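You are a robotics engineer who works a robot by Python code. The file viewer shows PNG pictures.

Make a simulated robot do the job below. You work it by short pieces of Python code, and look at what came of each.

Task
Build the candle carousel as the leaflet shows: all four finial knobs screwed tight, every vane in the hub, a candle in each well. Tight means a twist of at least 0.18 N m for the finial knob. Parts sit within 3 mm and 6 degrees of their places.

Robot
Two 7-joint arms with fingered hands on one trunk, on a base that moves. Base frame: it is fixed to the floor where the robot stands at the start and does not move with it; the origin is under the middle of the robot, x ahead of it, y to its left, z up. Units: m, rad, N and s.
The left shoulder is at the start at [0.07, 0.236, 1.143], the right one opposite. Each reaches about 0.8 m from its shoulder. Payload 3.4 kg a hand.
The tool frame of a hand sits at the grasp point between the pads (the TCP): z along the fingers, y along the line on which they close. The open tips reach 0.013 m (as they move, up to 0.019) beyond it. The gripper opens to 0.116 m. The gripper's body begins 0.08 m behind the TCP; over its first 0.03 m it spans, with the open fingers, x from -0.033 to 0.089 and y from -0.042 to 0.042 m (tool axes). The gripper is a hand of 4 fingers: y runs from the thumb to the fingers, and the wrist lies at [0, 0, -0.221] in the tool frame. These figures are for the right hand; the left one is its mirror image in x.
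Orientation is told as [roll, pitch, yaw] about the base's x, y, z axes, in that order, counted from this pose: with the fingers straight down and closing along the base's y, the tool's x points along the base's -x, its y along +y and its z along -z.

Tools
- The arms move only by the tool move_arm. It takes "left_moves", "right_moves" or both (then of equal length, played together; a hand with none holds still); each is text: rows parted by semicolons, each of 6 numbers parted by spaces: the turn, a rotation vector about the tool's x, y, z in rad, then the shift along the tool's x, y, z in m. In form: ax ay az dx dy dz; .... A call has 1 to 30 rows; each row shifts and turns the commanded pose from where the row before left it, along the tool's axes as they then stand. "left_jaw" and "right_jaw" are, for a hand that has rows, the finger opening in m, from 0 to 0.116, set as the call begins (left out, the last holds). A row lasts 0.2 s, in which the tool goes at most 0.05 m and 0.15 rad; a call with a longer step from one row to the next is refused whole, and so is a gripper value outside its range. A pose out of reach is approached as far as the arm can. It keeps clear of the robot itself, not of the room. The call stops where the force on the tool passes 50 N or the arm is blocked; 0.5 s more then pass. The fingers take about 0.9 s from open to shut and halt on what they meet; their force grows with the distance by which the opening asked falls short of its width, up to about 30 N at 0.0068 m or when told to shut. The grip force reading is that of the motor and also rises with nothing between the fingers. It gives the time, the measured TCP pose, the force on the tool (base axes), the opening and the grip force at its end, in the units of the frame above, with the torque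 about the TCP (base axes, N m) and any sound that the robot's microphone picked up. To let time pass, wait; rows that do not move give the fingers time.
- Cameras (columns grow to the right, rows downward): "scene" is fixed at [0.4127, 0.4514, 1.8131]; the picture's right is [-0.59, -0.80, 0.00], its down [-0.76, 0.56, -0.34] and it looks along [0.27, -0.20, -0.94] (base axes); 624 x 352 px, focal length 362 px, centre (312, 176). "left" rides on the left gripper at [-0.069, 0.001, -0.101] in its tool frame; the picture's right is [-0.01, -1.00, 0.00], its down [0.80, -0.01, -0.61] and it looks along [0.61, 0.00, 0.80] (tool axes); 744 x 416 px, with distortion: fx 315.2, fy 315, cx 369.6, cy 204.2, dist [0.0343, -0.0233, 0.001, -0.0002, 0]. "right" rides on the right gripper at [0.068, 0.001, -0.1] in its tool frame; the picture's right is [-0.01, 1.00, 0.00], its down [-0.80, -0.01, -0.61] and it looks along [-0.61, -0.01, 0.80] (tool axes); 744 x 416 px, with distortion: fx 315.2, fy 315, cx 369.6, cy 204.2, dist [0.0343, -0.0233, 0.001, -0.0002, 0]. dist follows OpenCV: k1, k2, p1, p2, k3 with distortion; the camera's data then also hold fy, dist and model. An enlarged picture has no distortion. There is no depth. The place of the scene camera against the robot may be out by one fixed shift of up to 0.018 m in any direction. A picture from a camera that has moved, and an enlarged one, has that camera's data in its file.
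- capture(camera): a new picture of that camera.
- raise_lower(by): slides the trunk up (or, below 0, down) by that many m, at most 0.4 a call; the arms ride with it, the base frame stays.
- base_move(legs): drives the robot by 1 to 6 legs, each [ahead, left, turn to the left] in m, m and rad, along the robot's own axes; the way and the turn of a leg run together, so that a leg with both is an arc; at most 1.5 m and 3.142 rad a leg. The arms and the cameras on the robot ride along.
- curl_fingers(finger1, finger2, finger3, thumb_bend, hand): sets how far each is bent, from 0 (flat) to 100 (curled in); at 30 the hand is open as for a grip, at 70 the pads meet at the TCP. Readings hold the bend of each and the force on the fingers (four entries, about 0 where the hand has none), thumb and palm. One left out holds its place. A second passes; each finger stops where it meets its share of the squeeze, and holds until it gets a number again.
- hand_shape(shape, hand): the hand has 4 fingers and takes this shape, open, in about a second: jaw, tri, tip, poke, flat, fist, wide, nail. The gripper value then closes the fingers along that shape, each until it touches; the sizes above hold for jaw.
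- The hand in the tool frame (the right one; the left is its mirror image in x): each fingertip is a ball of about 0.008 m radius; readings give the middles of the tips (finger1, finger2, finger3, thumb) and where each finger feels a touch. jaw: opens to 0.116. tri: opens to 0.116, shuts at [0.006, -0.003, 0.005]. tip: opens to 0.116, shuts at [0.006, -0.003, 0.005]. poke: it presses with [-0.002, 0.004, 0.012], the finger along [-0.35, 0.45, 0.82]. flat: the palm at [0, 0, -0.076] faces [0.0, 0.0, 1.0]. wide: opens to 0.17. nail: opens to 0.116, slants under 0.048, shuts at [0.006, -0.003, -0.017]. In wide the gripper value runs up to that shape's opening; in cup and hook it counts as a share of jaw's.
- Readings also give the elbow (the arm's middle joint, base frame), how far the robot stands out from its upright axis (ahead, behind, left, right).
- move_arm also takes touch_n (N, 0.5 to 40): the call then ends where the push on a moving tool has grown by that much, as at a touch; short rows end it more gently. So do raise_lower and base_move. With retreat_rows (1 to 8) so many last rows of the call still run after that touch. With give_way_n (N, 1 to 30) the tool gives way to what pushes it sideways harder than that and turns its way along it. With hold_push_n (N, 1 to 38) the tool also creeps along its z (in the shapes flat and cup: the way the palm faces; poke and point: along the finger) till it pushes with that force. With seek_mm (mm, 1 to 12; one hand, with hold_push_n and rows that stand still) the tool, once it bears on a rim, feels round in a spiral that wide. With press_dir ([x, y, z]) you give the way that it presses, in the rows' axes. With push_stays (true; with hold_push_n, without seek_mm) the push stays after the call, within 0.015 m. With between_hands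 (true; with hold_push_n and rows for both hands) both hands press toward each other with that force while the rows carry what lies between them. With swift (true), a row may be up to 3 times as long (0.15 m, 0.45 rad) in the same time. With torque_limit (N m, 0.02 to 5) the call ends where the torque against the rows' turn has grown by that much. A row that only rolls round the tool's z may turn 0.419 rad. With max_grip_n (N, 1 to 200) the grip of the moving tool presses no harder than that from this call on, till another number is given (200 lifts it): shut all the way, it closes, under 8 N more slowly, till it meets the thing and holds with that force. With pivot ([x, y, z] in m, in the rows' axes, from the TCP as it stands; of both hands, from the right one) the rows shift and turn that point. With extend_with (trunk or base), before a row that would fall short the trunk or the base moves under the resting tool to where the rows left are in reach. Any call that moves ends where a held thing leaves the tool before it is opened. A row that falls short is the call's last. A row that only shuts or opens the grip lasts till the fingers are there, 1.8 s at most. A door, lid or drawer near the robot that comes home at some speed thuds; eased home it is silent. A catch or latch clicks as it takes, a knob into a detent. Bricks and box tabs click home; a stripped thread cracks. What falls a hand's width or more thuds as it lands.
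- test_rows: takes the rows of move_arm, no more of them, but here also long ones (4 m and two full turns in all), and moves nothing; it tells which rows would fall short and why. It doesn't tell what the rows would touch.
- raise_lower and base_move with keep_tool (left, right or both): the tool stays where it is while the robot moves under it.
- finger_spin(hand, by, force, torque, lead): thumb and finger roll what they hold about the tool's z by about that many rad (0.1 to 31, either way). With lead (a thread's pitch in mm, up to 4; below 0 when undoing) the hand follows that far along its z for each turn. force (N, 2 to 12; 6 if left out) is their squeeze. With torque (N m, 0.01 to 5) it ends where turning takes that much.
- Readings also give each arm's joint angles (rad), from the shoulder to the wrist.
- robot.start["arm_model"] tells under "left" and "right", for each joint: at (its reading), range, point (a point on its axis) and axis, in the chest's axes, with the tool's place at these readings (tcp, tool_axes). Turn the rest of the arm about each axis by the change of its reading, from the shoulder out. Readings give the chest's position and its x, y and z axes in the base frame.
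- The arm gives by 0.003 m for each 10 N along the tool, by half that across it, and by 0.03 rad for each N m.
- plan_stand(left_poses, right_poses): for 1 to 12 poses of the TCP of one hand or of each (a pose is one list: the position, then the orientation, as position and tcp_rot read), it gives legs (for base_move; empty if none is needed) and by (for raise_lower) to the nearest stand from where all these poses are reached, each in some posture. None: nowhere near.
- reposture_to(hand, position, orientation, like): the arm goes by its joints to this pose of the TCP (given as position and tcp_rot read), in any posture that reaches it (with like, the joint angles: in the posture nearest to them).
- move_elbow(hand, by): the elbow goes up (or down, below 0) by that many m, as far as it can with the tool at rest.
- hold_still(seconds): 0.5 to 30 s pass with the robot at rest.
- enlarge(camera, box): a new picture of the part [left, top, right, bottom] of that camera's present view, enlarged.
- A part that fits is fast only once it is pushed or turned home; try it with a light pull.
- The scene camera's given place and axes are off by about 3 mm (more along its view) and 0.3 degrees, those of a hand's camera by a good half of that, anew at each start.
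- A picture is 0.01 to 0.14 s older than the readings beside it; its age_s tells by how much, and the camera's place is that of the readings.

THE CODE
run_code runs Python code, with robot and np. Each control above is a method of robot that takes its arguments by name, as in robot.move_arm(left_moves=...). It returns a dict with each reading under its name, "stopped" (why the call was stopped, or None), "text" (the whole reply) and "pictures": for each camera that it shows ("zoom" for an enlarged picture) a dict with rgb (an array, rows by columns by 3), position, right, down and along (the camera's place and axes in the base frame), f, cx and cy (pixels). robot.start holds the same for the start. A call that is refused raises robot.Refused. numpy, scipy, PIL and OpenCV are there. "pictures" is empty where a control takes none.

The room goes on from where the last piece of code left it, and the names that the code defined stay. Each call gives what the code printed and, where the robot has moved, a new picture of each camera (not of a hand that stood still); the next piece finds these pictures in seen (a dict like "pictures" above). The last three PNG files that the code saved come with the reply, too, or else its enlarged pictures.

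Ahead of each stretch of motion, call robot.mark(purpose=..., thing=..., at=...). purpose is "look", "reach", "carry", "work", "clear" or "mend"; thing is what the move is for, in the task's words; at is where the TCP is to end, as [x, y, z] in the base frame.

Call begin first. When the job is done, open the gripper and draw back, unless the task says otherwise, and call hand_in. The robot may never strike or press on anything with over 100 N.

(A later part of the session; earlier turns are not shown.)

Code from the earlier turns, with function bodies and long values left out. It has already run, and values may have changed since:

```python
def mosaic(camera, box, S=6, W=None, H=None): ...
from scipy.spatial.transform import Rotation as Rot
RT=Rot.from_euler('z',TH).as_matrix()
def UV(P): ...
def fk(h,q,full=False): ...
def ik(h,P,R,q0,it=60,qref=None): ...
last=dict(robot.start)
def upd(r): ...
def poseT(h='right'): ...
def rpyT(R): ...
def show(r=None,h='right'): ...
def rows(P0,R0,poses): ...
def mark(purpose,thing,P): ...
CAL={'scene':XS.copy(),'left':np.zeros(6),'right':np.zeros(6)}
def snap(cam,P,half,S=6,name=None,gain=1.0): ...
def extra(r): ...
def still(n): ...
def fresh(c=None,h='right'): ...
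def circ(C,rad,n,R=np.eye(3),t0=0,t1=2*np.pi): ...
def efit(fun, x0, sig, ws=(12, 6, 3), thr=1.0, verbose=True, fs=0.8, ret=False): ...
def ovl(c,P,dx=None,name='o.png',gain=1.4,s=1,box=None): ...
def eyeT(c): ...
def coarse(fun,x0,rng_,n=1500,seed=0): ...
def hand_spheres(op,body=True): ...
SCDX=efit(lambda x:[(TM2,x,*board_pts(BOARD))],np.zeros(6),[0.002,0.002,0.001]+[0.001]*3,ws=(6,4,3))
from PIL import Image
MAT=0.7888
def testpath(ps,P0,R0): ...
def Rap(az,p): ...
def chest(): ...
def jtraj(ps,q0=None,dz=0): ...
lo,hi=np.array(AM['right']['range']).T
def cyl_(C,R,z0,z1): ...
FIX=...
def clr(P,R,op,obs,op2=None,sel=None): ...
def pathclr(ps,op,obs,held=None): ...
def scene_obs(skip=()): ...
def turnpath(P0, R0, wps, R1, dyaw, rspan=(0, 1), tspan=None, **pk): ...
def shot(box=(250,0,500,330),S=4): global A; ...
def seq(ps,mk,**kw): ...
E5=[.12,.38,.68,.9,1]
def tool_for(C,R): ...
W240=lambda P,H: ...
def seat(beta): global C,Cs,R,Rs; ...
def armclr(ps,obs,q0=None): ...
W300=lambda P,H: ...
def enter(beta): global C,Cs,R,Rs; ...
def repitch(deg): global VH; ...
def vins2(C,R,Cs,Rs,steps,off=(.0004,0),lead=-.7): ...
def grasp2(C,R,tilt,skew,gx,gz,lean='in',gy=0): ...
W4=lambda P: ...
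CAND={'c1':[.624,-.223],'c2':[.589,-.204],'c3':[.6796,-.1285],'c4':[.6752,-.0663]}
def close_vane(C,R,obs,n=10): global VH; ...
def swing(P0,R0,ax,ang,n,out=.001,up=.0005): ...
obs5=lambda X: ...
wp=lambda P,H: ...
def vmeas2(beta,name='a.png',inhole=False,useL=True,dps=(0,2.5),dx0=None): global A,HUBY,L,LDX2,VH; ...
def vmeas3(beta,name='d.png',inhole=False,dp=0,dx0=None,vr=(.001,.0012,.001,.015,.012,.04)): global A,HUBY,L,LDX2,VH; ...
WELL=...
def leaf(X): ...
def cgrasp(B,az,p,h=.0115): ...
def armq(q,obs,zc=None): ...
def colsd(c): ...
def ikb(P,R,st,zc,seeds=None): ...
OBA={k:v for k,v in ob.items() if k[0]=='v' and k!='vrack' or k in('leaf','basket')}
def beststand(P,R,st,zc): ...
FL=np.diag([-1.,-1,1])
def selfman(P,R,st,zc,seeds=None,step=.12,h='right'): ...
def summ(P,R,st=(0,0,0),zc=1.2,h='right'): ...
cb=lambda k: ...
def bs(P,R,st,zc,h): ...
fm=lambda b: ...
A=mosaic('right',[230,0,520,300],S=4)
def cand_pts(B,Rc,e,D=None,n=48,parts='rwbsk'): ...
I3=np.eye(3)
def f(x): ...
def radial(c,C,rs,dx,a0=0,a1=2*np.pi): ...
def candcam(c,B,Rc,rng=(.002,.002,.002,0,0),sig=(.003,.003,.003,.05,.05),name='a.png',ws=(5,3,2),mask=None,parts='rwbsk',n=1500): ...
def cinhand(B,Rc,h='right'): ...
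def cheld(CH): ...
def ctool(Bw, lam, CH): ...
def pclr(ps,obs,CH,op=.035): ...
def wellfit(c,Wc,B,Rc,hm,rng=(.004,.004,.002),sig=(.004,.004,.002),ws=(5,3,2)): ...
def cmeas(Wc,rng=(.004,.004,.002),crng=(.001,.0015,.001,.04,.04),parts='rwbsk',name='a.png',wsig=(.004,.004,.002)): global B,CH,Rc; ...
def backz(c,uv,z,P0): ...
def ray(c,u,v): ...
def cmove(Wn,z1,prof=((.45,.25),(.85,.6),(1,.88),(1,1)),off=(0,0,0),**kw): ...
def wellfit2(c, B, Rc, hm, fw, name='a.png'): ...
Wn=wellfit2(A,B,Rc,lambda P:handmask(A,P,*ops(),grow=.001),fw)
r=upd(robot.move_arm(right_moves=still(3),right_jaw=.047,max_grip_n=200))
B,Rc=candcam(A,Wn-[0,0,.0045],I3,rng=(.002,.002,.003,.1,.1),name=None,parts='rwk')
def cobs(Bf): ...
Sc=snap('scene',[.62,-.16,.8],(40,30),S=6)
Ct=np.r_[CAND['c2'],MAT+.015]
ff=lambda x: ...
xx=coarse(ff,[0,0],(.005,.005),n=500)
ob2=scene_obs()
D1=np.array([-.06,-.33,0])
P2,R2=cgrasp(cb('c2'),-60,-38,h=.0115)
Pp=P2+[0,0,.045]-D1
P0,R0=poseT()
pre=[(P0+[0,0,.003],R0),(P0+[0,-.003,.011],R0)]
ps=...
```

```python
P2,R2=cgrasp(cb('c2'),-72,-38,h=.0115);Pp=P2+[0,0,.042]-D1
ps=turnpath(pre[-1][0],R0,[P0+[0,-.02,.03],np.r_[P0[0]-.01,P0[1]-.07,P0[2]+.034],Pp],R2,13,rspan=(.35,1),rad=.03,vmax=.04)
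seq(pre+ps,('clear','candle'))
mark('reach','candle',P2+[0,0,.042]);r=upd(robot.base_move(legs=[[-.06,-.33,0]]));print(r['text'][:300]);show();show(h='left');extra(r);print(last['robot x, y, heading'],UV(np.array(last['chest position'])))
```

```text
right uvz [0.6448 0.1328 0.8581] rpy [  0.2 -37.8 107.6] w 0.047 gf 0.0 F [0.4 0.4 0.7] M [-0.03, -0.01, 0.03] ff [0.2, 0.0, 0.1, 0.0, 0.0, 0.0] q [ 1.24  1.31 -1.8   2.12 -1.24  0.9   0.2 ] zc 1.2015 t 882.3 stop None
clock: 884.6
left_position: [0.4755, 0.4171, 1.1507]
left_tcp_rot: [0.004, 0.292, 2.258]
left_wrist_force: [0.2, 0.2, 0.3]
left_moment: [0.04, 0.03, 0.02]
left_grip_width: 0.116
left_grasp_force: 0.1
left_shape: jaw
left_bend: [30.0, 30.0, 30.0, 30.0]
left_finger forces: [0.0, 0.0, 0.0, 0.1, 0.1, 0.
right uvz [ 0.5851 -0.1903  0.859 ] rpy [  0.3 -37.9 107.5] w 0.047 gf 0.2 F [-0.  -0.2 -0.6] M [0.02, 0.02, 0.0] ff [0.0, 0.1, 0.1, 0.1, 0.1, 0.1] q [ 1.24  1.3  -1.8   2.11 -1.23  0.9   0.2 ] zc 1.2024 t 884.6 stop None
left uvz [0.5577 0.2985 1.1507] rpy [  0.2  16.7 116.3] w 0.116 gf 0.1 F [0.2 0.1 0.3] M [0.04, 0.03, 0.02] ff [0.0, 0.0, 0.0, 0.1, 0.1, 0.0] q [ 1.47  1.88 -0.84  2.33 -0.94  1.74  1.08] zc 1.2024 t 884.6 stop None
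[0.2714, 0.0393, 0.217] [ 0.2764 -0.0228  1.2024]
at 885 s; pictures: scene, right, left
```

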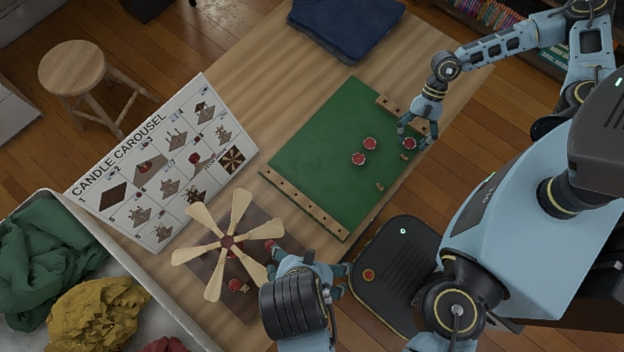

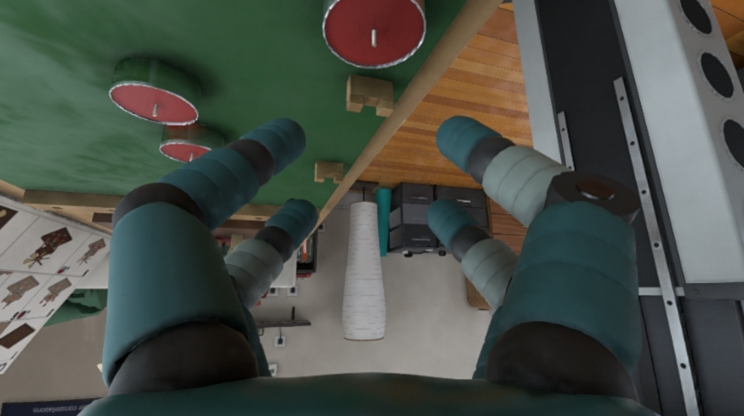

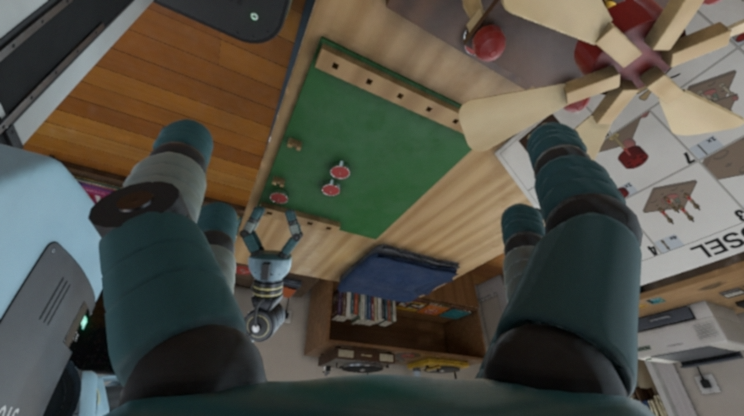

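```python
FH={'left':FL,'right':np.eye(3)}
def cpose(h):
    P,R_=poseT(h);return P,R_@FH[h]
def crows(h,ps,start=None):
    P0,R0=start or cpose(h);return rows(P0,R0@FH[h],[(P,R_@FH[h]) for P,R_ in ps])
def htest(h,ps,start=None): return robot.test_rows(**{h+'_moves':crows(h,ps,start)})['text']
def hseq(h,ps,mk,jaw=None,**kw):
    global r
    t=htest(h,ps)
    if 'every row is in reach' not in t: print(t);raise RuntimeError('reach')
    if jaw is not None: kw[h+'_jaw']=jaw
    mark(mk[0],mk[1],ps[-1][0]);r=upd(robot.move_arm(**{h+'_moves':crows(h,ps)},**kw));show(h=h);extra(r);return r
def hline(h,P1,R1,s):
    P0,R0=cpose(h);w=Rot.from_matrix(R0.T@R1).as_rotvec();return [(P0+(P1-P0)*k,R0@Rot.from_rotvec(w*k).as_matrix()) for k in s]
def hj(h,ps,q0=None):
    C,Ax=chest();q=np.array(last[h+'_joint angles'] if q0 is None else q0);out=[]
    for P,R_ in ps:
        q,e=ik(h,Ax.T@(RT@P-C),Ax.T@RT@R_@FH[h],q);out.append(np.r_[q,e])
    return np.array(out)
def harm(h,ps,obs,q0=None):
    C0,Ax=chest();Q=hj(h,ps,q0);out=[]
    for q in Q[:,:7]:
        pts=fk(h,q,1)[2];S_,E,Wr=[UV(C0+Ax@pts[i]) for i in(1,3,5)];X=np.r_[E+(Wr-E)*np.linspace(0,1,12)[:,None],S_+(E-S_)*np.linspace(.3,1,6)[:,None]];d={k:(f(X).min()-.055)*1000 for k,f in obs.items()};k=min(d,key=d.get);out.append((round(d[k]),k))
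    return min(out),round(float(np.minimum(Q[:,:7]-lo,hi-Q[:,:7]).min()),2),round(Q[:,7].max(),4)
def hshot(h,box=(230,0,520,280),S=4):
    c=mosaic(h,list(box),S=S);c['kind']=h;c['dx']=None;fresh(c,h);return c
def hops(h):
    F=np.array(last[h+'_fingertips']);return F[0,1]-F[3,1]-.016,F[1,1]-F[2,1]-.016
def hmask(h,c,grow=.001):
    P0,R0=cpose(h);o1,o2=hops(h);S=hand_spheres(o1,False);S2=hand_spheres(o2,False);m=(S[:,0]<-.01);S[m]=S2[m];Q=P0+S[:,:3]@R0.T;e=eyeT(c)
    def f(P):
        d=P-e;L_=np.linalg.norm(d,axis=1);d=d/L_[:,None];t=(Q-e)@d.T;dist=np.sqrt(np.maximum(((Q-e)**2).sum(1)[:,None]-t**2,0));return ((dist<S[:,3:4]+grow)&(t<L_[None,:]+.003)).any(0)
    return f
A=hshot('right');Bx,_=candcam(A,cb('c2'),I3,rng=(.005,.005,.002,0,0),sig=(.003,.003,.002,.003,.003),parts='rwk',name=None,mask=hmask('right',A));print((Bx-cb('c2'))*1000)
Lc=snap('left',[.677,-.1,.8],(25,25),S=6);Lc['dx']=None
for k in('c3','c4'):
    Ct=np.r_[CAND[k],MAT+.015];ff=lambda x:[(Lc,None,*circ(Ct+[x[0],x[1],0],.0187,40))];xx=coarse(ff,[0,0],(.012,.012),n=800);print(k,xx*1000)
Pl0,Rl0=cpose('left');print(Pl0,rpyT(Rl0))
ob4=scene_obs();ob4.pop('c4')
for az in(90,110,130):
    P4,R4=cgrasp(cb('c4'),az,-38,h=.0118);ps=turnpath(Pl0,Rl0,[np.r_[.57,.18,1.10],np.r_[P4[0]-.005,P4[1]+.01,.92],P4+[0,0,.028]],R4,az-116+.01,rspan=(.05,.85),rad=.06,vmax=.042)
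    Q=hj('left',ps);print(az,clr(P4,R4,.048,ob4),clr(P4,R4,.035,ob4,op2=0,sel=1),len(ps),min(x[1] for x in pathclr(ps,.116,scene_obs())),Q[-1].round(2),harm('left',ps,scene_obs()),htest('left',ps)[:40])
    for lam in(140,155,170):
        PH,RH=cgrasp(WELL['near']+[0,0,.008],lam,-38);p2=turnpath(P4+[0,0,.015],R4,[P4+[0,.005,.05],np.r_[.585,.2,.87],np.r_[.59,PH[1]+.01,.865],PH+[0,0,.015],PH],RH,lam-az,rspan=(.1,.7),rad=.05,vmax=.04)
        Q2=hj('left',p2,Q[-1,:7]);print('     ',lam,min(pathclr(p2[2:-2],.035,ob4),key=lambda t:t[1]),Q2[-1].round(2),'minq6',Q2[:,5].min().round(2),'maxstep',abs(np.diff(Q2[:,:7],axis=0)).max().round(2),harm('left',p2,ob4,Q[-1,:7]))
```

```text
efit n 67 inl 65 med 0.43
candle [ 0.5898 -0.2083  0.7898] axis [ 0.    -0.001  1.   ] sd [0.05 0.14 0.13 2.54 2.35]
[ 1.6392 -0.4587  1.0111]
c3 [ 3.4105 -0.7333]
c4 [ 3.6379 -0.5257]
[0.5577 0.2985 1.1507] [ -0.2292 -16.7304 -63.7261]
90 {'mat': 3.0, 'table': 10.8, 'c3': 22.5, 'rest1': 33.2} {'mat': 2.7, 'table': 10.5, 'c3': 15.7, 'rest1': 34.8} 17 21.9 [ 0.93  0.56 -1.42  1.78 -1.86  0.88  1.1   0.  ] ((20, 'v180'), 0.0, np.float64(0.0059)) left hand would fall short: row 5, 6 (ro
      140 ('col2', 4.9) [-0.46  2.03 -0.59  2.01 -2.29 -0.28  2.05  0.  ] minq6 -0.34 maxstep 0.48 ((20, 'v180'), 0.02, np.float64(0.0002))
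      155 ('col2', 8.0) [ 0.27  1.83 -1.15  2.12 -2.57  0.06  2.34  0.  ] minq6 0.02 maxstep 0.34 ((20, 'v180'), 0.0, np.float64(0.0116))
      170 ('col2', 16.6) [ 1.55  1.87 -2.28  2.22 -2.55  0.42  2.28  0.  ] minq6 0.39 maxstep 1.26 ((20, 'v180'), 0.0, np.float64(0.0272))
110 {'mat': 3.0, 'table': 10.8, 'c3': 16.7, 'rest1': 28.9} {'mat': 2.7, 'table': 10.5, 'c3': 13.8, 'rest1': 30.2} 17 32.2 [ 0.89  0.59 -1.45  1.92 -2.28  0.86  1.71  0.  ] ((25, 'v180'), 0.0, np.float64(0.0123)) left hand would fall short: row 5, 6, 7,
      140 ('col2', 4.9) [-0.41  2.   -0.62  2.01 -2.41 -0.25  2.15  0.  ] minq6 -0.31 maxstep 0.34 ((26, 'v180'), 0.0, np.float64(0.0008))
      155 ('col2', 8.9) [ 0.28  1.83 -1.16  2.12 -2.53  0.06  2.3   0.  ] minq6 0.02 maxstep 0.34 ((26, 'v180'), 0.0, np.float64(0.0164))
      170 ('col2', 18.4) [-0.9   0.8   0.48  2.22 -2.29  0.78  1.59  0.  ] minq6 0.65 maxstep 0.83 ((26, 'v180'), 0.0, np.float64(0.0301))
130 {'mat': 3.0, 'c3': 10.5, 'table': 10.8, 'rest1': 35.2} {'mat': 2.7, 'table': 10.5, 'c3': 15.2, 'rest1': 35.8} 17 32.2 [ 0.85  0.54 -1.49  2.   -2.65  1.01  2.26  0.  ] ((23, 'v180'), 0.0, np.float64(0.0205)) left hand would fall short: row 5, 6, 7,
      140 ('col2', 4.9) [-0.39  1.99 -0.63  2.01 -2.44 -0.25  2.18  0.  ] minq6 -0.3 maxstep 0.32 ((28, 'v180'), 0.0, np.float64(0.0072))
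      155 ('col2', 8.8) [ 0.51  1.81 -1.36  2.12 -2.12  0.1   1.85  0.  ] minq6 0.03 maxstep 0.84 ((28, 'v180'), 0.0, np.float64(0.0215))
      170 ('col2', 18.4) [-0.9   0.8   0.48  2.22 -2.29  0.78  1.59  0.  ] minq6 0.68 maxstep 0.73 ((28, 'v180'), 0.0, np.float64(0.0341))
at 885 s; pictures: scene, 4550_zoom.png, 4551_zoom.png, 4554_zoom.png
```

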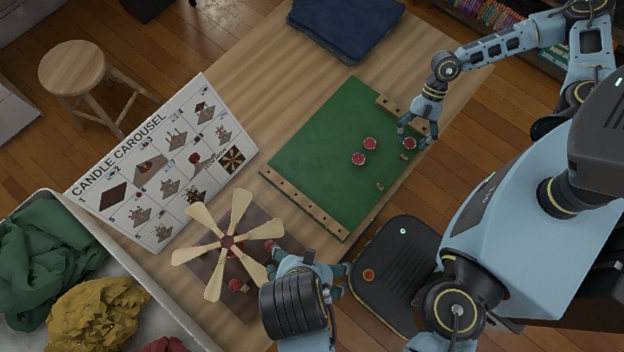

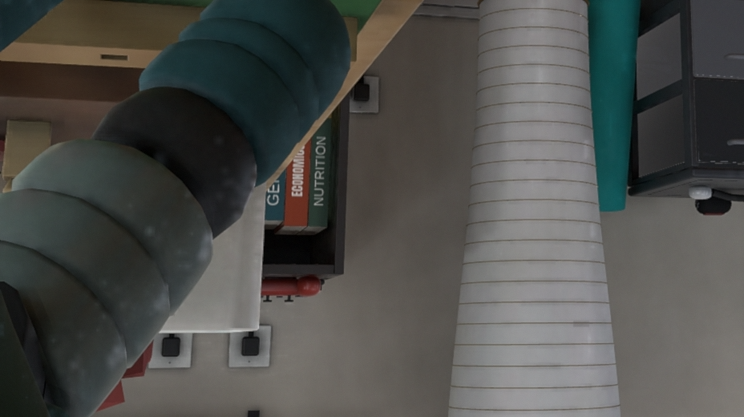

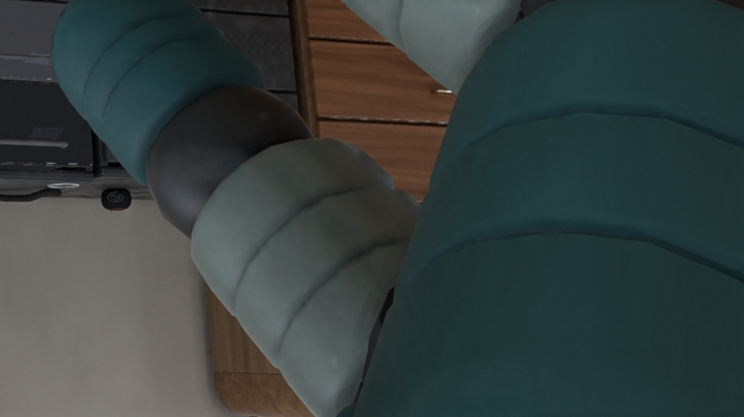

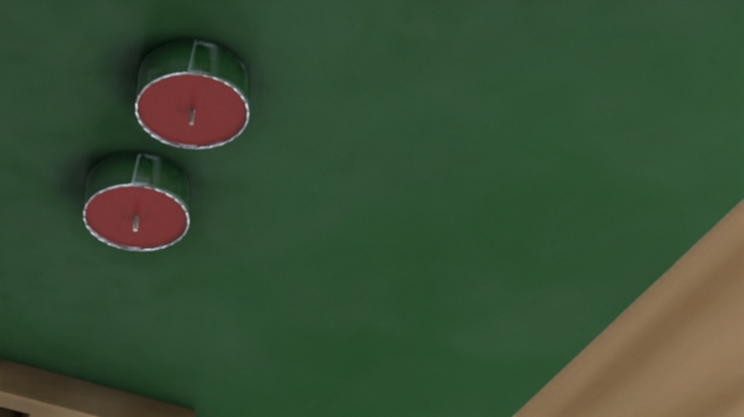

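```python
def hj(h,ps,q0=None,dz=0):
    C,Ax=chest();C=C+[0,0,dz];q=np.array(last[h+'_joint angles'] if q0 is None else q0);out=[]
    for P,R_ in ps:
        q,e=ik(h,Ax.T@(RT@P-C),Ax.T@RT@R_@FH[h],q);out.append(np.r_[q,e])
    return np.array(out)
def harm(h,ps,obs,q0=None,dz=0):
    C0,Ax=chest();C0=C0+[0,0,dz];Q=hj(h,ps,q0,dz);out=[];sv=[]
    for q in Q[:,:7]:
        p,Rt,pts,ax=fk(h,q,1);S_,E,Wr=[UV(C0+Ax@pts[i]) for i in(1,3,5)];X=np.r_[E+(Wr-E)*np.linspace(0,1,12)[:,None],S_+(E-S_)*np.linspace(.3,1,6)[:,None]];d={k:(f(X).min()-.055)*1000 for k,f in obs.items()};k=min(d,key=d.get);out.append((round(d[k]),k))
        sv.append(np.linalg.svd(np.r_[np.cross(ax,pts[5]-pts).T/.3,ax.T])[1][-1])
    return dict(arm=min(out),m=round(float(np.minimum(Q[:,:7]-lo,hi-Q[:,:7]).min()),2),err=round(float(Q[:,7].max()),4),sv=round(float(min(sv)),2),svend=round(float(sv[-1]),2),step=round(float(abs(np.diff(Q[:,:7],axis=0)).max()),2),q=Q[-1,:7].round(1)),Q
obA={k:v for k,v in scene_obs().items() if k in OBA or k in('plate','knob2','knob3','table')}
for dz in(0,.1):
  for p in(34,38,48):
    for az in(90,):
      P4,R4=cgrasp(cb('c4'),az,-p,h=.0118);ps=turnpath(Pl0+[0,0,dz],Rl0,[np.r_[.625,.15,1.11+dz*.5],np.r_[P4[0]-.005,P4[1]+.01,.92],P4+[0,0,.028]],R4,az-116+.01,rspan=(.0,.85),rad=.06,vmax=.042,tspan=(.3,1))
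      o,Q=harm('left',ps,obA,dz=dz);print(dz,p,az,o,min(pathclr(ps,.116,obA),key=lambda t:t[1]))
      for lam in(138,150,165):
        PH,RH=cgrasp(WELL['near']+[0,0,.008],lam,-p);p2=turnpath(P4+[0,0,.015],R4,[P4+[0,.005,.04],np.r_[.60,.12,.855],np.r_[.578,.25,.845],np.r_[.585,PH[1]+.02,.845],PH+[0,0,.008],PH],RH,lam-az,rspan=(.45,.85),rad=.04,vmax=.04)
        print('     ',lam,min(pathclr(p2[3:-3],.035,ob4),key=lambda t:t[1]),harm('left',p2,obA,Q[-1,:7],dz)[0])
```

```text
0 34 90 {'arm': (19, 'v180'), 'm': 0.15, 'err': 0.0001, 'sv': 0.4, 'svend': 0.46, 'step': 0.19, 'q': array([ 0.9,  0.5, -1.4,  1.8, -1.9,  1. ,  1.1])} ('table', 40.0)
      138 ('v240', 3.0) {'arm': (9, 'v240'), 'm': 0.21, 'err': 0.0002, 'sv': 0.17, 'svend': 0.19, 'step': 0.15, 'q': array([ 0.7,  1.8, -1.4,  2. , -1.1,  0.4,  0.6])}
      150 ('v240', 2.1) {'arm': (9, 'v240'), 'm': 0.18, 'err': 0.0002, 'sv': 0.05, 'svend': 0.12, 'step': 0.35, 'q': array([ 0.6,  1.8, -1.4,  2.1, -1.6,  0.2,  1.3])}
      165 ('v240', 2.1) {'arm': (9, 'v240'), 'm': 0.13, 'err': 0.0002, 'sv': 0.12, 'svend': 0.18, 'step': 0.24, 'q': array([ 1.1,  1.8, -1.8,  2.2, -2.3,  0.4,  2.1])}
0 38 90 {'arm': (21, 'v180'), 'm': 0.15, 'err': 0.0001, 'sv': 0.4, 'svend': 0.43, 'step': 0.19, 'q': array([ 0.9,  0.6, -1.4,  1.8, -1.9,  0.9,  1.1])} ('table', 40.0)
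      138 ('v240', -3.3) {'arm': (3, 'v240'), 'm': 0.25, 'err': 0.0002, 'sv': 0.18, 'svend': 0.18, 'step': 0.18, 'q': array([ 0.7,  1.8, -1.5,  2. , -0.8,  0.3,  0.3])}
      150 ('v240', -0.9) {'arm': (4, 'v240'), 'm': 0.21, 'err': 0.0002, 'sv': 0.06, 'svend': 0.06, 'step': 0.18, 'q': array([ 0.4,  1.8, -1.2,  2.1, -1.2,  0.1,  0.9])}
      165 ('v240', -1.4) {'arm': (5, 'v240'), 'm': 0.15, 'err': 0.0002, 'sv': 0.07, 'svend': 0.17, 'step': 0.32, 'q': array([ 1.5,  1.9, -2.2,  2.2, -2.4,  0.3,  2.1])}
0 48 90 {'arm': (19, 'v240'), 'm': 0.15, 'err': 0.0001, 'sv': 0.37, 'svend': 0.37, 'step': 0.18, 'q': array([ 0.8,  0.6, -1.3,  1.8, -1.7,  0.8,  0.9])} ('table', 39.9)
      138 ('v240', -12.2) {'arm': (-10, 'v240'), 'm': 0.35, 'err': 0.0002, 'sv': 0.21, 'svend': 0.22, 'step': 0.29, 'q': array([ 0.6,  1.8, -1.5,  1.9,  0. ,  0.4, -0.6])}
      150 ('v240', -10.9) {'arm': (-9, 'v240'), 'm': 0.3, 'err': 0.0002, 'sv': 0.14, 'svend': 0.14, 'step': 0.3, 'q': array([ 1. ,  1.8, -1.9,  2. ,  0.3,  0.2, -0.7])}
      165 ('v240', -11.5) {'arm': (-8, 'v240'), 'm': 0.17, 'err': 0.0002, 'sv': 0.15, 'svend': 0.19, 'step': 0.29, 'q': array([ 1.6,  2. , -2.4,  2.2,  0.2, -0.1, -0.7])}
0.1 34 90 {'arm': (62, 'v240'), 'm': 0.1, 'err': 0.0001, 'sv': 0.36, 'svend': 0.36, 'step': 0.16, 'q': array([ 0.8,  0.4, -1.5,  1.5, -1.9,  0.8,  1. ])} ('table', 40.0)
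      138 ('v240', 3.0) {'arm': (9, 'v240'), 'm': 0.5, 'err': 0.0002, 'sv': 0.06, 'svend': 0.12, 'step': 0.47, 'q': array([ 0.7,  1.5, -1.6,  1.7, -0.8,  0.2,  0.3])}
      150 ('v240', 2.1) {'arm': (9, 'v240'), 'm': 0.02, 'err': 0.0007, 'sv': 0.02, 'svend': 0.03, 'step': 0.78, 'q': array([ 0.9,  1.5, -1.9,  1.8, -1.9,  0.1,  1.5])}
      165 ('v240', 2.1) {'arm': (8, 'v240'), 'm': 0.0, 'err': 0.0157, 'sv': 0.06, 'svend': 0.12, 'step': 2.03, 'q': array([-0.4,  1.4, -0.5,  1.9, -2.8,  0.3,  2.5])}
0.1 38 90 {'arm': (57, 'v240'), 'm': 0.1, 'err': 0.0001, 'sv': 0.34, 'svend': 0.34, 'step': 0.16, 'q': array([ 0.8,  0.5, -1.4,  1.5, -1.9,  0.7,  0.9])} ('table', 40.0)
      138 ('v240', -3.3) {'arm': (2, 'v240'), 'm': 0.54, 'err': 0.0002, 'sv': 0.09, 'svend': 0.13, 'step': 0.55, 'q': array([ 0.4,  1.5, -1.4,  1.7, -0.4,  0.2, -0.2])}
      150 ('v240', -0.9) {'arm': (4, 'v240'), 'm': 0.51, 'err': 0.0003, 'sv': 0.03, 'svend': 0.03, 'step': 1.37, 'q': array([ 0.8,  1.5, -1.8,  1.8,  1. ,  0. , -1.4])}
      165 ('v240', -1.4) {'arm': (5, 'v240'), 'm': 0.46, 'err': 0.0002, 'sv': 0.03, 'svend': 0.13, 'step': 1.23, 'q': array([ 0.4,  1.5, -1.4,  1.9, -0.4, -0.2,  0.2])}
0.1 48 90 {'arm': (42, 'v240'), 'm': 0.1, 'err': 0.0002, 'sv': 0.3, 'svend': 0.3, 'step': 0.16, 'q': array([ 0.7,  0.5, -1.4,  1.5, -1.6,  0.6,  0.5])} ('table', 39.9)
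      138 ('v240', -12.2) {'arm': (-10, 'v240'), 'm': 0.66, 'err': 0.0002, 'sv': 0.17, 'svend': 0.18, 'step': 0.39, 'q': array([-0.2,  1.4, -0.8,  1.6,  0.1,  0.4, -0.8])}
      150 ('v240', -10.9) {'arm': (-9, 'v240'), 'm': 0.45, 'err': 0.0002, 'sv': 0.11, 'svend': 0.12, 'step': 0.48, 'q': array([-0.5,  1.4, -0.6,  1.7,  0.7,  0.2, -1.3])}
      165 ('v240', -11.5) {'arm': (-8, 'v240'), 'm': 0.01, 'err': 0.0002, 'sv': 0.11, 'svend': 0.31, 'step': 0.42, 'q': array([-0.8,  1. ,  0. ,  1.8,  0.5, -0.1, -1.2])}
at 885 s; pictures: none, as the robot has not moved
```

```python
rg=np.random.default_rng(1);PT=36
P4,R4=cgrasp(cb('c4'),100,-PT,h=.0118)
best=None
for i in range(60):
    w=np.r_[rg.uniform(.6,.68),rg.uniform(.05,.2),rg.uniform(1.06,1.14)];t0_=rg.uniform(0,.5)
    ps=turnpath(Pl0,Rl0,[w,np.r_[P4[0]-.003,P4[1]+.008,.91],P4+[0,0,.028]],R4,-16,rspan=(.0,.85),rad=.07,vmax=.042,tspan=(t0_,1))
    o,Q=harm('left',ps,obA);c=min(x[1] for x in pathclr(ps,.116,obA));s=min(o['m']/.25,o['arm'][0]/25,c/35)-len(ps)*.005
    if best is None or s>best[0]: best=(s,w,t0_,o,c,ps,Q)
print(best[:5],len(best[5]));psL,QL=best[5],best[6];print(htest('left',psL)[:200])
PH,RH=cgrasp(WELL['near']+[0,0,.008],143,-PT);best=None;obP={k:v for k,v in ob4.items() if k in('v180','v240','v120','col2','col3','plate','board','vrack','rest1','knob2','knob3')}
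for i in range(150):
    w1=np.r_[rg.uniform(.57,.64),rg.uniform(.08,.18),rg.uniform(.85,.86)];w2=np.r_[rg.uniform(.56,.61),rg.uniform(.26,.38),rg.uniform(.845,.855)];r0,r1=rg.uniform(.1,.6),rg.uniform(.7,.92)
    p2=turnpath(P4+[0,0,.015],R4,[P4+[-.003,.01,.04],w1,w2,PH+[-.008,.004,.01],PH],RH,43,rspan=(r0,r1),rad=.05,vmax=.04)
    o,Q=harm('left',p2,obA,QL[-1,:7]);c=min(next(iter(clr(P_,R_,.035,obP,op2=0,sel=1).values())) for P_,R_ in p2[3:-4]);s=min(o['m']/.25,o['arm'][0]/25,c/22,o['sv']/.15)
    if best is None or s>best[0]: best=(s,w1,w2,r0,r1,o,c,p2)
print(best[:7],len(best[7]));NP=best[1:5];print(pathclr(best[7],.035,obP));print(clr(*cgrasp(WELL['near']-[0,0,.002],143,-PT),.035,scene_obs(),op2=0,sel=1),clr(*cgrasp(WELL['near']-[0,0,.002],143,-PT),.046,scene_obs()))
```

```text
(0.675, array([0.6513, 0.1779, 1.1074]), 0.1300487238686116, {'arm': (22, 'v180'), 'm': 0.19, 'err': 0.0001, 'sv': 0.41, 'svend': 0.43, 'step': 0.13, 'q': array([ 0.9,  0.6, -1.4,  1.9, -2.1,  0.9,  1.4])}, 40.0) 17
every row is in reach
left fingertips at the last pose, as now bent (base frame): [[0.614, 0.061, 0.827], [0.626, 0.033, 0.85], [0.747, 0.085, 0.85], [0.735, 0.113, 0.828]]
(0.72, array([0.5918, 0.1332, 0.8536]), array([0.6041, 0.2849, 0.8506]), 0.4889087525688498, 0.904513810400677, {'arm': (23, 'v180'), 'm': 0.18, 'err': 0.0002, 'sv': 0.11, 'svend': 0.15, 'step': 0.21, 'q': array([ 0.8,  1.8, -1.6,  2. , -1.2,  0.3,  0.7])}, 18.6) 17
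[('rest1', 45.3), ('rest1', 48.1), ('rest1', 45.4), ('rest1', 42.3), ('rest1', 53.3), ('v240', 42.5), ('v240', 26.5), ('v240', 21.9), ('v180', 26.6), ('v180', 18.6), ('v180', 21.6), ('col3', 22.5), ('col3', 14.6), ('plate', 19.5), ('plate', 13.5), ('col2', 7.0), ('col2', 6.2)]
{'board': 0.4, 'plate': 13.5, 'col2': 15.0, 'trees': 16.5} {'board': 0.6, 'trees': 1.9, 'col2': 3.8, 'turn': 11.1}
at 885 s; pictures: scene
```

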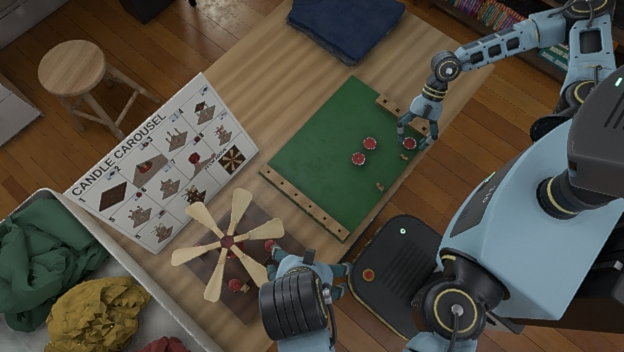

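```python
psL=[(P+np.array([.003,-.0005,0])*min(1,i/12),R_) for i,(P,R_) in enumerate(psL)]
hseq('left',psL,('reach','candle'),jaw=.048,max_grip_n=200)
A=hshot('left');B,Rc=candcam(A,cb('c4')+[.003,0,0],I3,rng=(.005,.005,.003,0,0),sig=(.003,.003,.003,.004,.004),name='a.png',mask=hmask('left',A));print((B-cb('c4'))*1000,last['left_fingertips'])
```

```text
left uvz [ 0.6806 -0.0819  0.844 ] rpy [-0.1 35.9 99.9] w 0.0481 gf 0.1 F [-0.1  0.1 -0.1] M [0.02, -0.01, 0.0] ff [0.0, 0.0, 0.0, 0.0, 0.0, 0.1] q [ 0.9   0.55 -1.4   1.85 -2.07  0.92  1.41] zc 1.1999 t 889.1 stop None
efit n 124 inl 113 med 0.45
candle [ 0.6786 -0.0664  0.7893] axis [0.002 0.002 1.   ] sd [0.03 0.1  0.09 1.99 2.31]
[ 3.3644 -0.0756  0.499 ] [[-0.0191, 0.0316, 0.0054], [0.0186, 0.0318, 0.0046], [0.0192, -0.0316, 0.0048], [-0.019, -0.0317, 0.0036]]
at 889 s; pictures: scene, left, a.png
```

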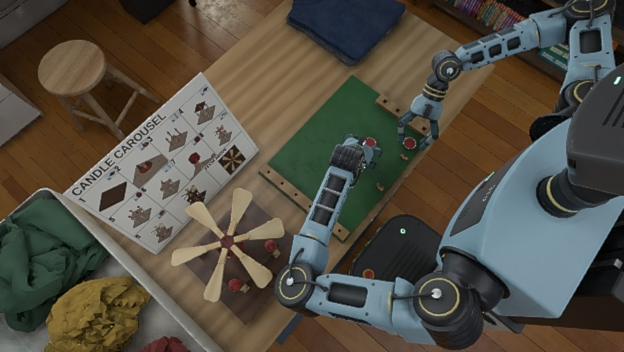

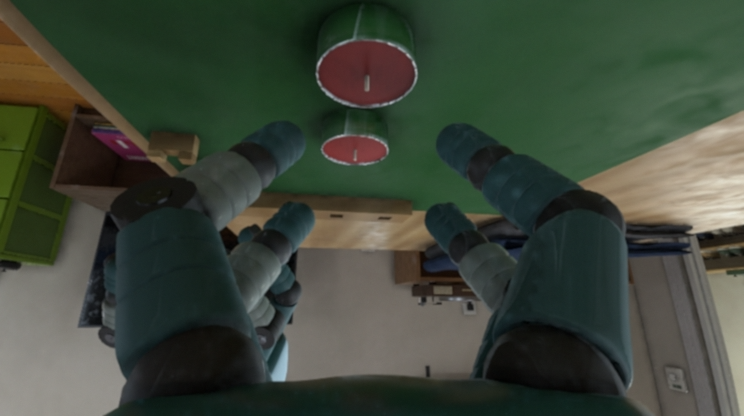

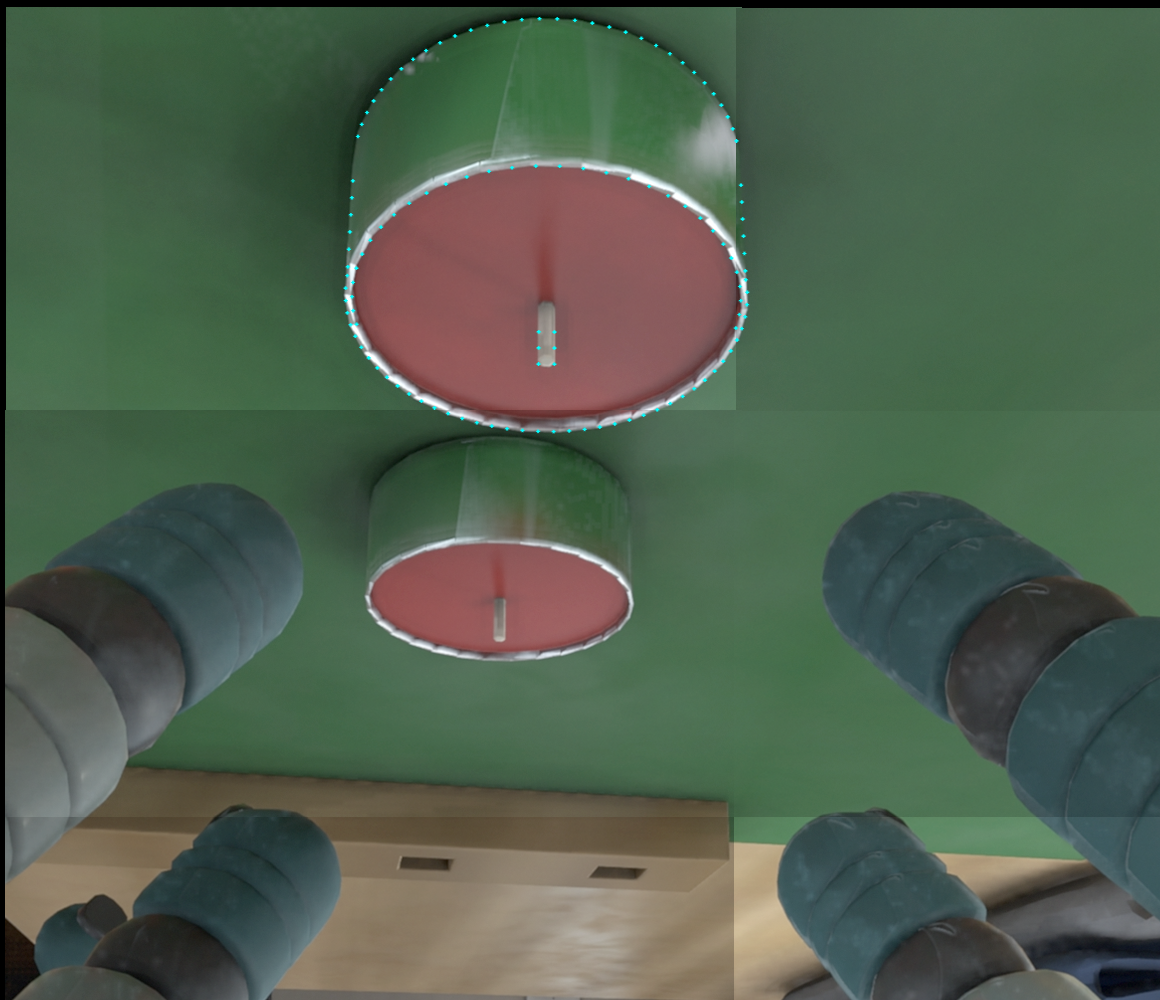

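```python
def tipfit(h,c):
    P0,R0=cpose(h);e=eyeT(c);o1,o2=hops(h);out=[]
    for sx,op in((1,o1),(-1,o2)):
        for sy in(1,-1):
            Cn=P0+R0@[.019*sx,sy*(op/2+.008),.0045];d=(Cn-e)/np.linalg.norm(Cn-e);a=-sy*R0[:,1];a-=d*(a@d);a/=np.linalg.norm(a);b=np.cross(d,a);b*=np.sign(b@(R0[:,0]*.8+R0[:,2]*.6))
            an=np.radians(np.linspace(-25,85,14));N=np.cos(an)[:,None]*a+np.sin(an)[:,None]*b;T=-np.sin(an)[:,None]*a+np.cos(an)[:,None]*b
            f=lambda x:[(c,None,Cn+a*x[0]+b*x[1]+.008*N,T)];x=coarse(f,[0,0],(.003,.003),n=300);x=efit(f,x,[.002,.002],ws=(3,2),verbose=False);out.append([sx,sy,x[0]*1000,x[1]*1000])
    return np.array(out).round(2)
Ar=hshot('right');print(tipfit('right',Ar));print(tipfit('left',A))
```

```text
[[ 1.    1.   -0.17  0.22]
 [ 1.   -1.    1.61 -0.11]
 [-1.    1.   -1.13  1.13]
 [-1.   -1.    1.04  1.33]]
[[ 1.    1.   -2.27  0.35]
 [ 1.   -1.    0.81  0.61]
 [-1.    1.   -2.34  1.09]
 [-1.   -1.    0.77  0.97]]
at 889 s; pictures: 4575_zoom.png, 4576_zoom.png, 4577_zoom.png
```

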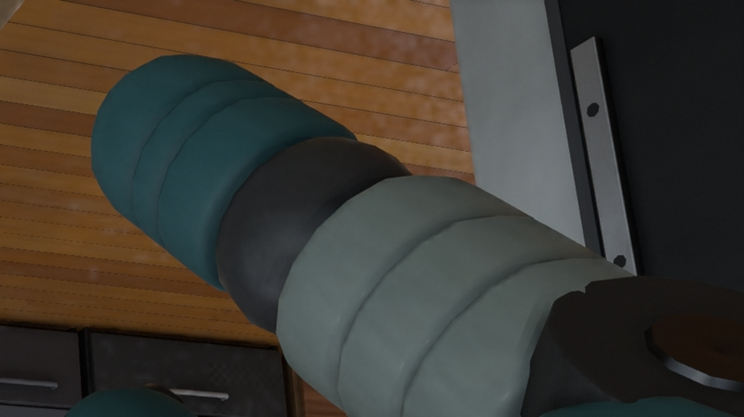

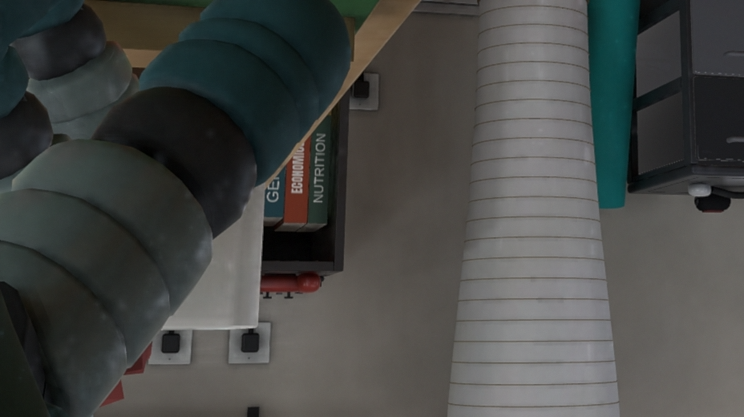

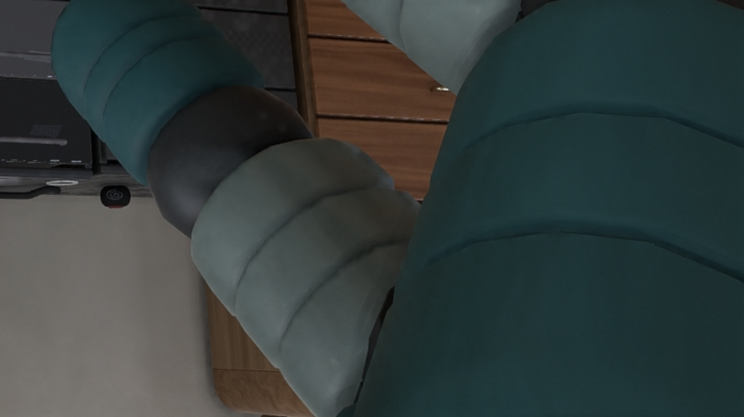

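```python
GP={'right':np.array([.019,.0009,.0045]),'left':np.array([.0197,.0015,.0033])}
def cg(h,Bf,az,p,ht=.0116,fwd=-.0004):
    Rt=Rap(az,-p);f_=Rt[:,2]*[1,1,0];f_/=np.linalg.norm(f_);return np.array(Bf)+[0,0,ht]+f_*fwd-Rt@GP[h],Rt
def cinh(h,B,Rc):
    P0,R0=cpose(h);G=P0+R0@GP[h];f_=np.cross(R0[:,1],Rc[:,2]);f_/=np.linalg.norm(f_);f_*=np.sign(f_@R0[:,2]);d=G-B
    print('pinch - candle axis mm: forward %.2f side %.2f height %.2f'%(d@f_*1000,d@R0[:,1]*1000,d@Rc[:,2]*1000),'tilt %.1f roll %.1f'%(np.degrees(np.arccos(-R0[:,2]@Rc[:,2])),np.degrees(np.arcsin(R0[:,1]@Rc[:,2]))))
    return R0.T@(B-P0),R0.T@Rc
Pg,Rg=cg('left',B,100,PT);hseq('left',hline('left',Pg,Rg,E5),('reach','candle'))
A=hshot('left');B,Rc=candcam(A,B,Rc,rng=(.0025,.0025,.0025,0,0),sig=(.003,.003,.003,.008,.008),mask=hmask('left',A));cinh('left',B,Rc)
```

```text
left uvz [ 0.679  -0.0768  0.8134] rpy [  0.   35.8 100.3] w 0.0481 gf 0.1 F [-0.2  0.5  0.3] M [-0.01, 0.02, 0.0] ff [0.0, 0.0, 0.1, 0.0, 0.0, 0.0] q [ 0.86  0.55 -1.44  1.8  -2.1   0.84  1.38] zc 1.2022 t 890.6 stop None
efit n 124 inl 96 med 0.63
candle [ 0.6789 -0.0666  0.7894] axis [-0.001  0.007  1.   ] sd [0.04 0.12 0.07 2.   2.25]
pinch - candle axis mm: forward -1.65 side 1.04 height 10.77 tilt 35.7 roll 0.1
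at 891 s; pictures: scene, left, a.png
```

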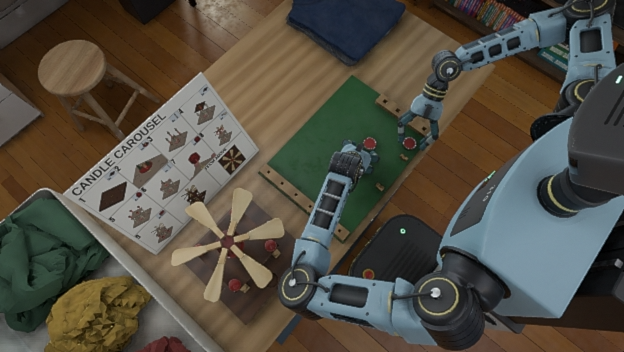

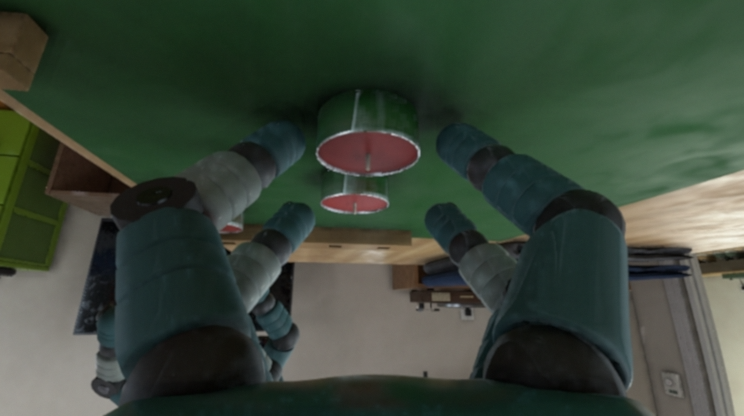

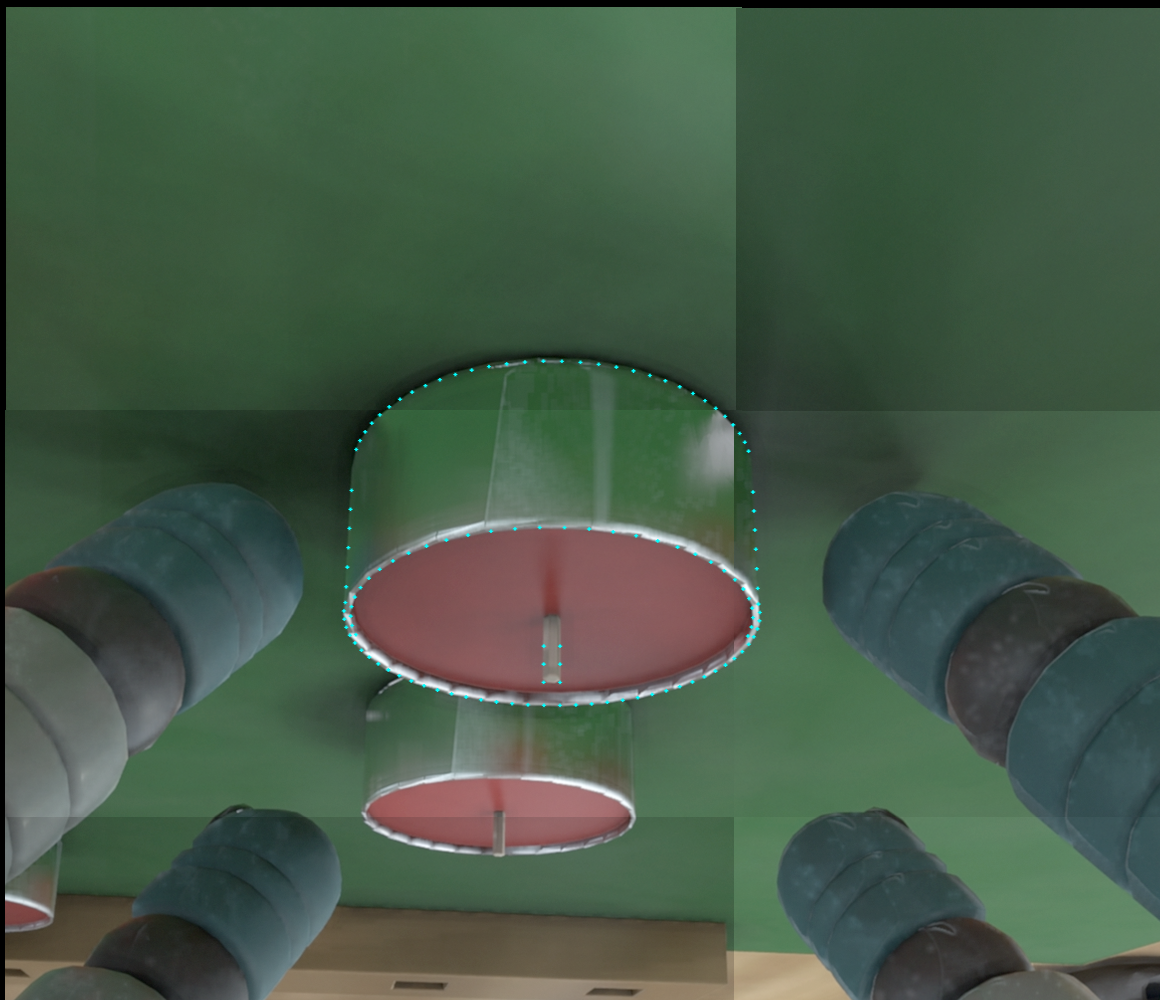

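```python
def cclose(h,n=6):
    global A,B,Rc,r
    P0,R0=cpose(h);mark('reach','candle',P0);r=upd(robot.move_arm(**{h+'_moves':still(4),h+'_jaw':0},max_grip_n=n))
    for i in range(3):
        if last[h+'_finger forces'][0]>4.6: break
        r=upd(robot.hold_still(seconds=.5))
    show(h=h);extra(r);print(last[h+'_fingertips'],last[h+'_bend'])
    A=hshot(h);B,Rc=candcam(A,B,Rc,rng=(.003,.003,.001,.03,.03),mask=hmask(h,A));return cinh(h,B,Rc)
Pg,Rg=cg('left',B,100,PT);P0,R0=cpose('left');Pg=Pg+Rg@GP['left']-R0@GP['left'];hseq('left',[(P0+(Pg-P0)*.7,R0),(Pg,R0)],('reach','candle'))
A=hshot('left');B,Rc=candcam(A,B,Rc,rng=(.002,.002,.002,0,0),sig=(.003,.003,.003,.008,.008),mask=hmask('left',A),name=None);t=cinh('left',B,Rc)
G=-t[1].T@(t[0]-GP['left']);assert np.hypot(G[0],G[1])<.002 and .0105<G[2]<.0125,G
CHL=cclose('left')
```

```text
left uvz [ 0.6785 -0.0773  0.8148] rpy [  0.   35.8 100.4] w 0.0481 gf 0.1 F [-0.6  0.1 -0.3] M [-0.01, 0.04, -0.01] ff [0.0, 0.0, 0.0, 0.0, 0.1, 0.0] q [ 0.86  0.55 -1.44  1.8  -2.1   0.85  1.38] zc 1.2022 t 891.1 stop None
efit n 123 inl 96 med 0.52
candle [ 0.6773 -0.0664  0.789 ] axis [0.002 0.003 1.   ] sd [0.04 0.12 0.07 1.99 2.2 ]
pinch - candle axis mm: forward -0.85 side -0.19 height 11.07 tilt 35.7 roll 0.1
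left uvz [ 0.6783 -0.0775  0.8148] rpy [  0.   35.8 100.4] w 0.0231 gf 6.0 F [-0.7  0.7 -0.1] M [0.01, 0.04, 0.01] ff [5.0, 0.0, 0.0, 0.0, 5.1, 0.1] q [ 0.86  0.55 -1.44  1.8  -2.1   0.85  1.38] zc 1.2022 t 893.4 stop None
  >> left_touch: [[-0.0186, 0.0179, 0.0054], -, -, [-0.0195, -0.0202, 0.0038]]
  >> right_mean force: [0.21, 0.34, -0.07]
[[-0.0195, 0.0242, 0.0045], [0.0193, 0.0055, 0.0038], [0.0197, -0.0063, 0.0042], [-0.0185, -0.0262, 0.0036]] [59.0, 71.0, 71.0, 57.0]
efit n 105 inl 75 med 0.63
candle [ 0.678  -0.0658  0.7893] axis [-0.002 -0.005  1.   ] sd [0.04 0.15 0.09 2.25 2.46]
pinch - candle axis mm: forward -0.35 side -1.08 height 10.69 tilt 36.1 roll -0.3
at 893 s; pictures: scene, left, a.png
```

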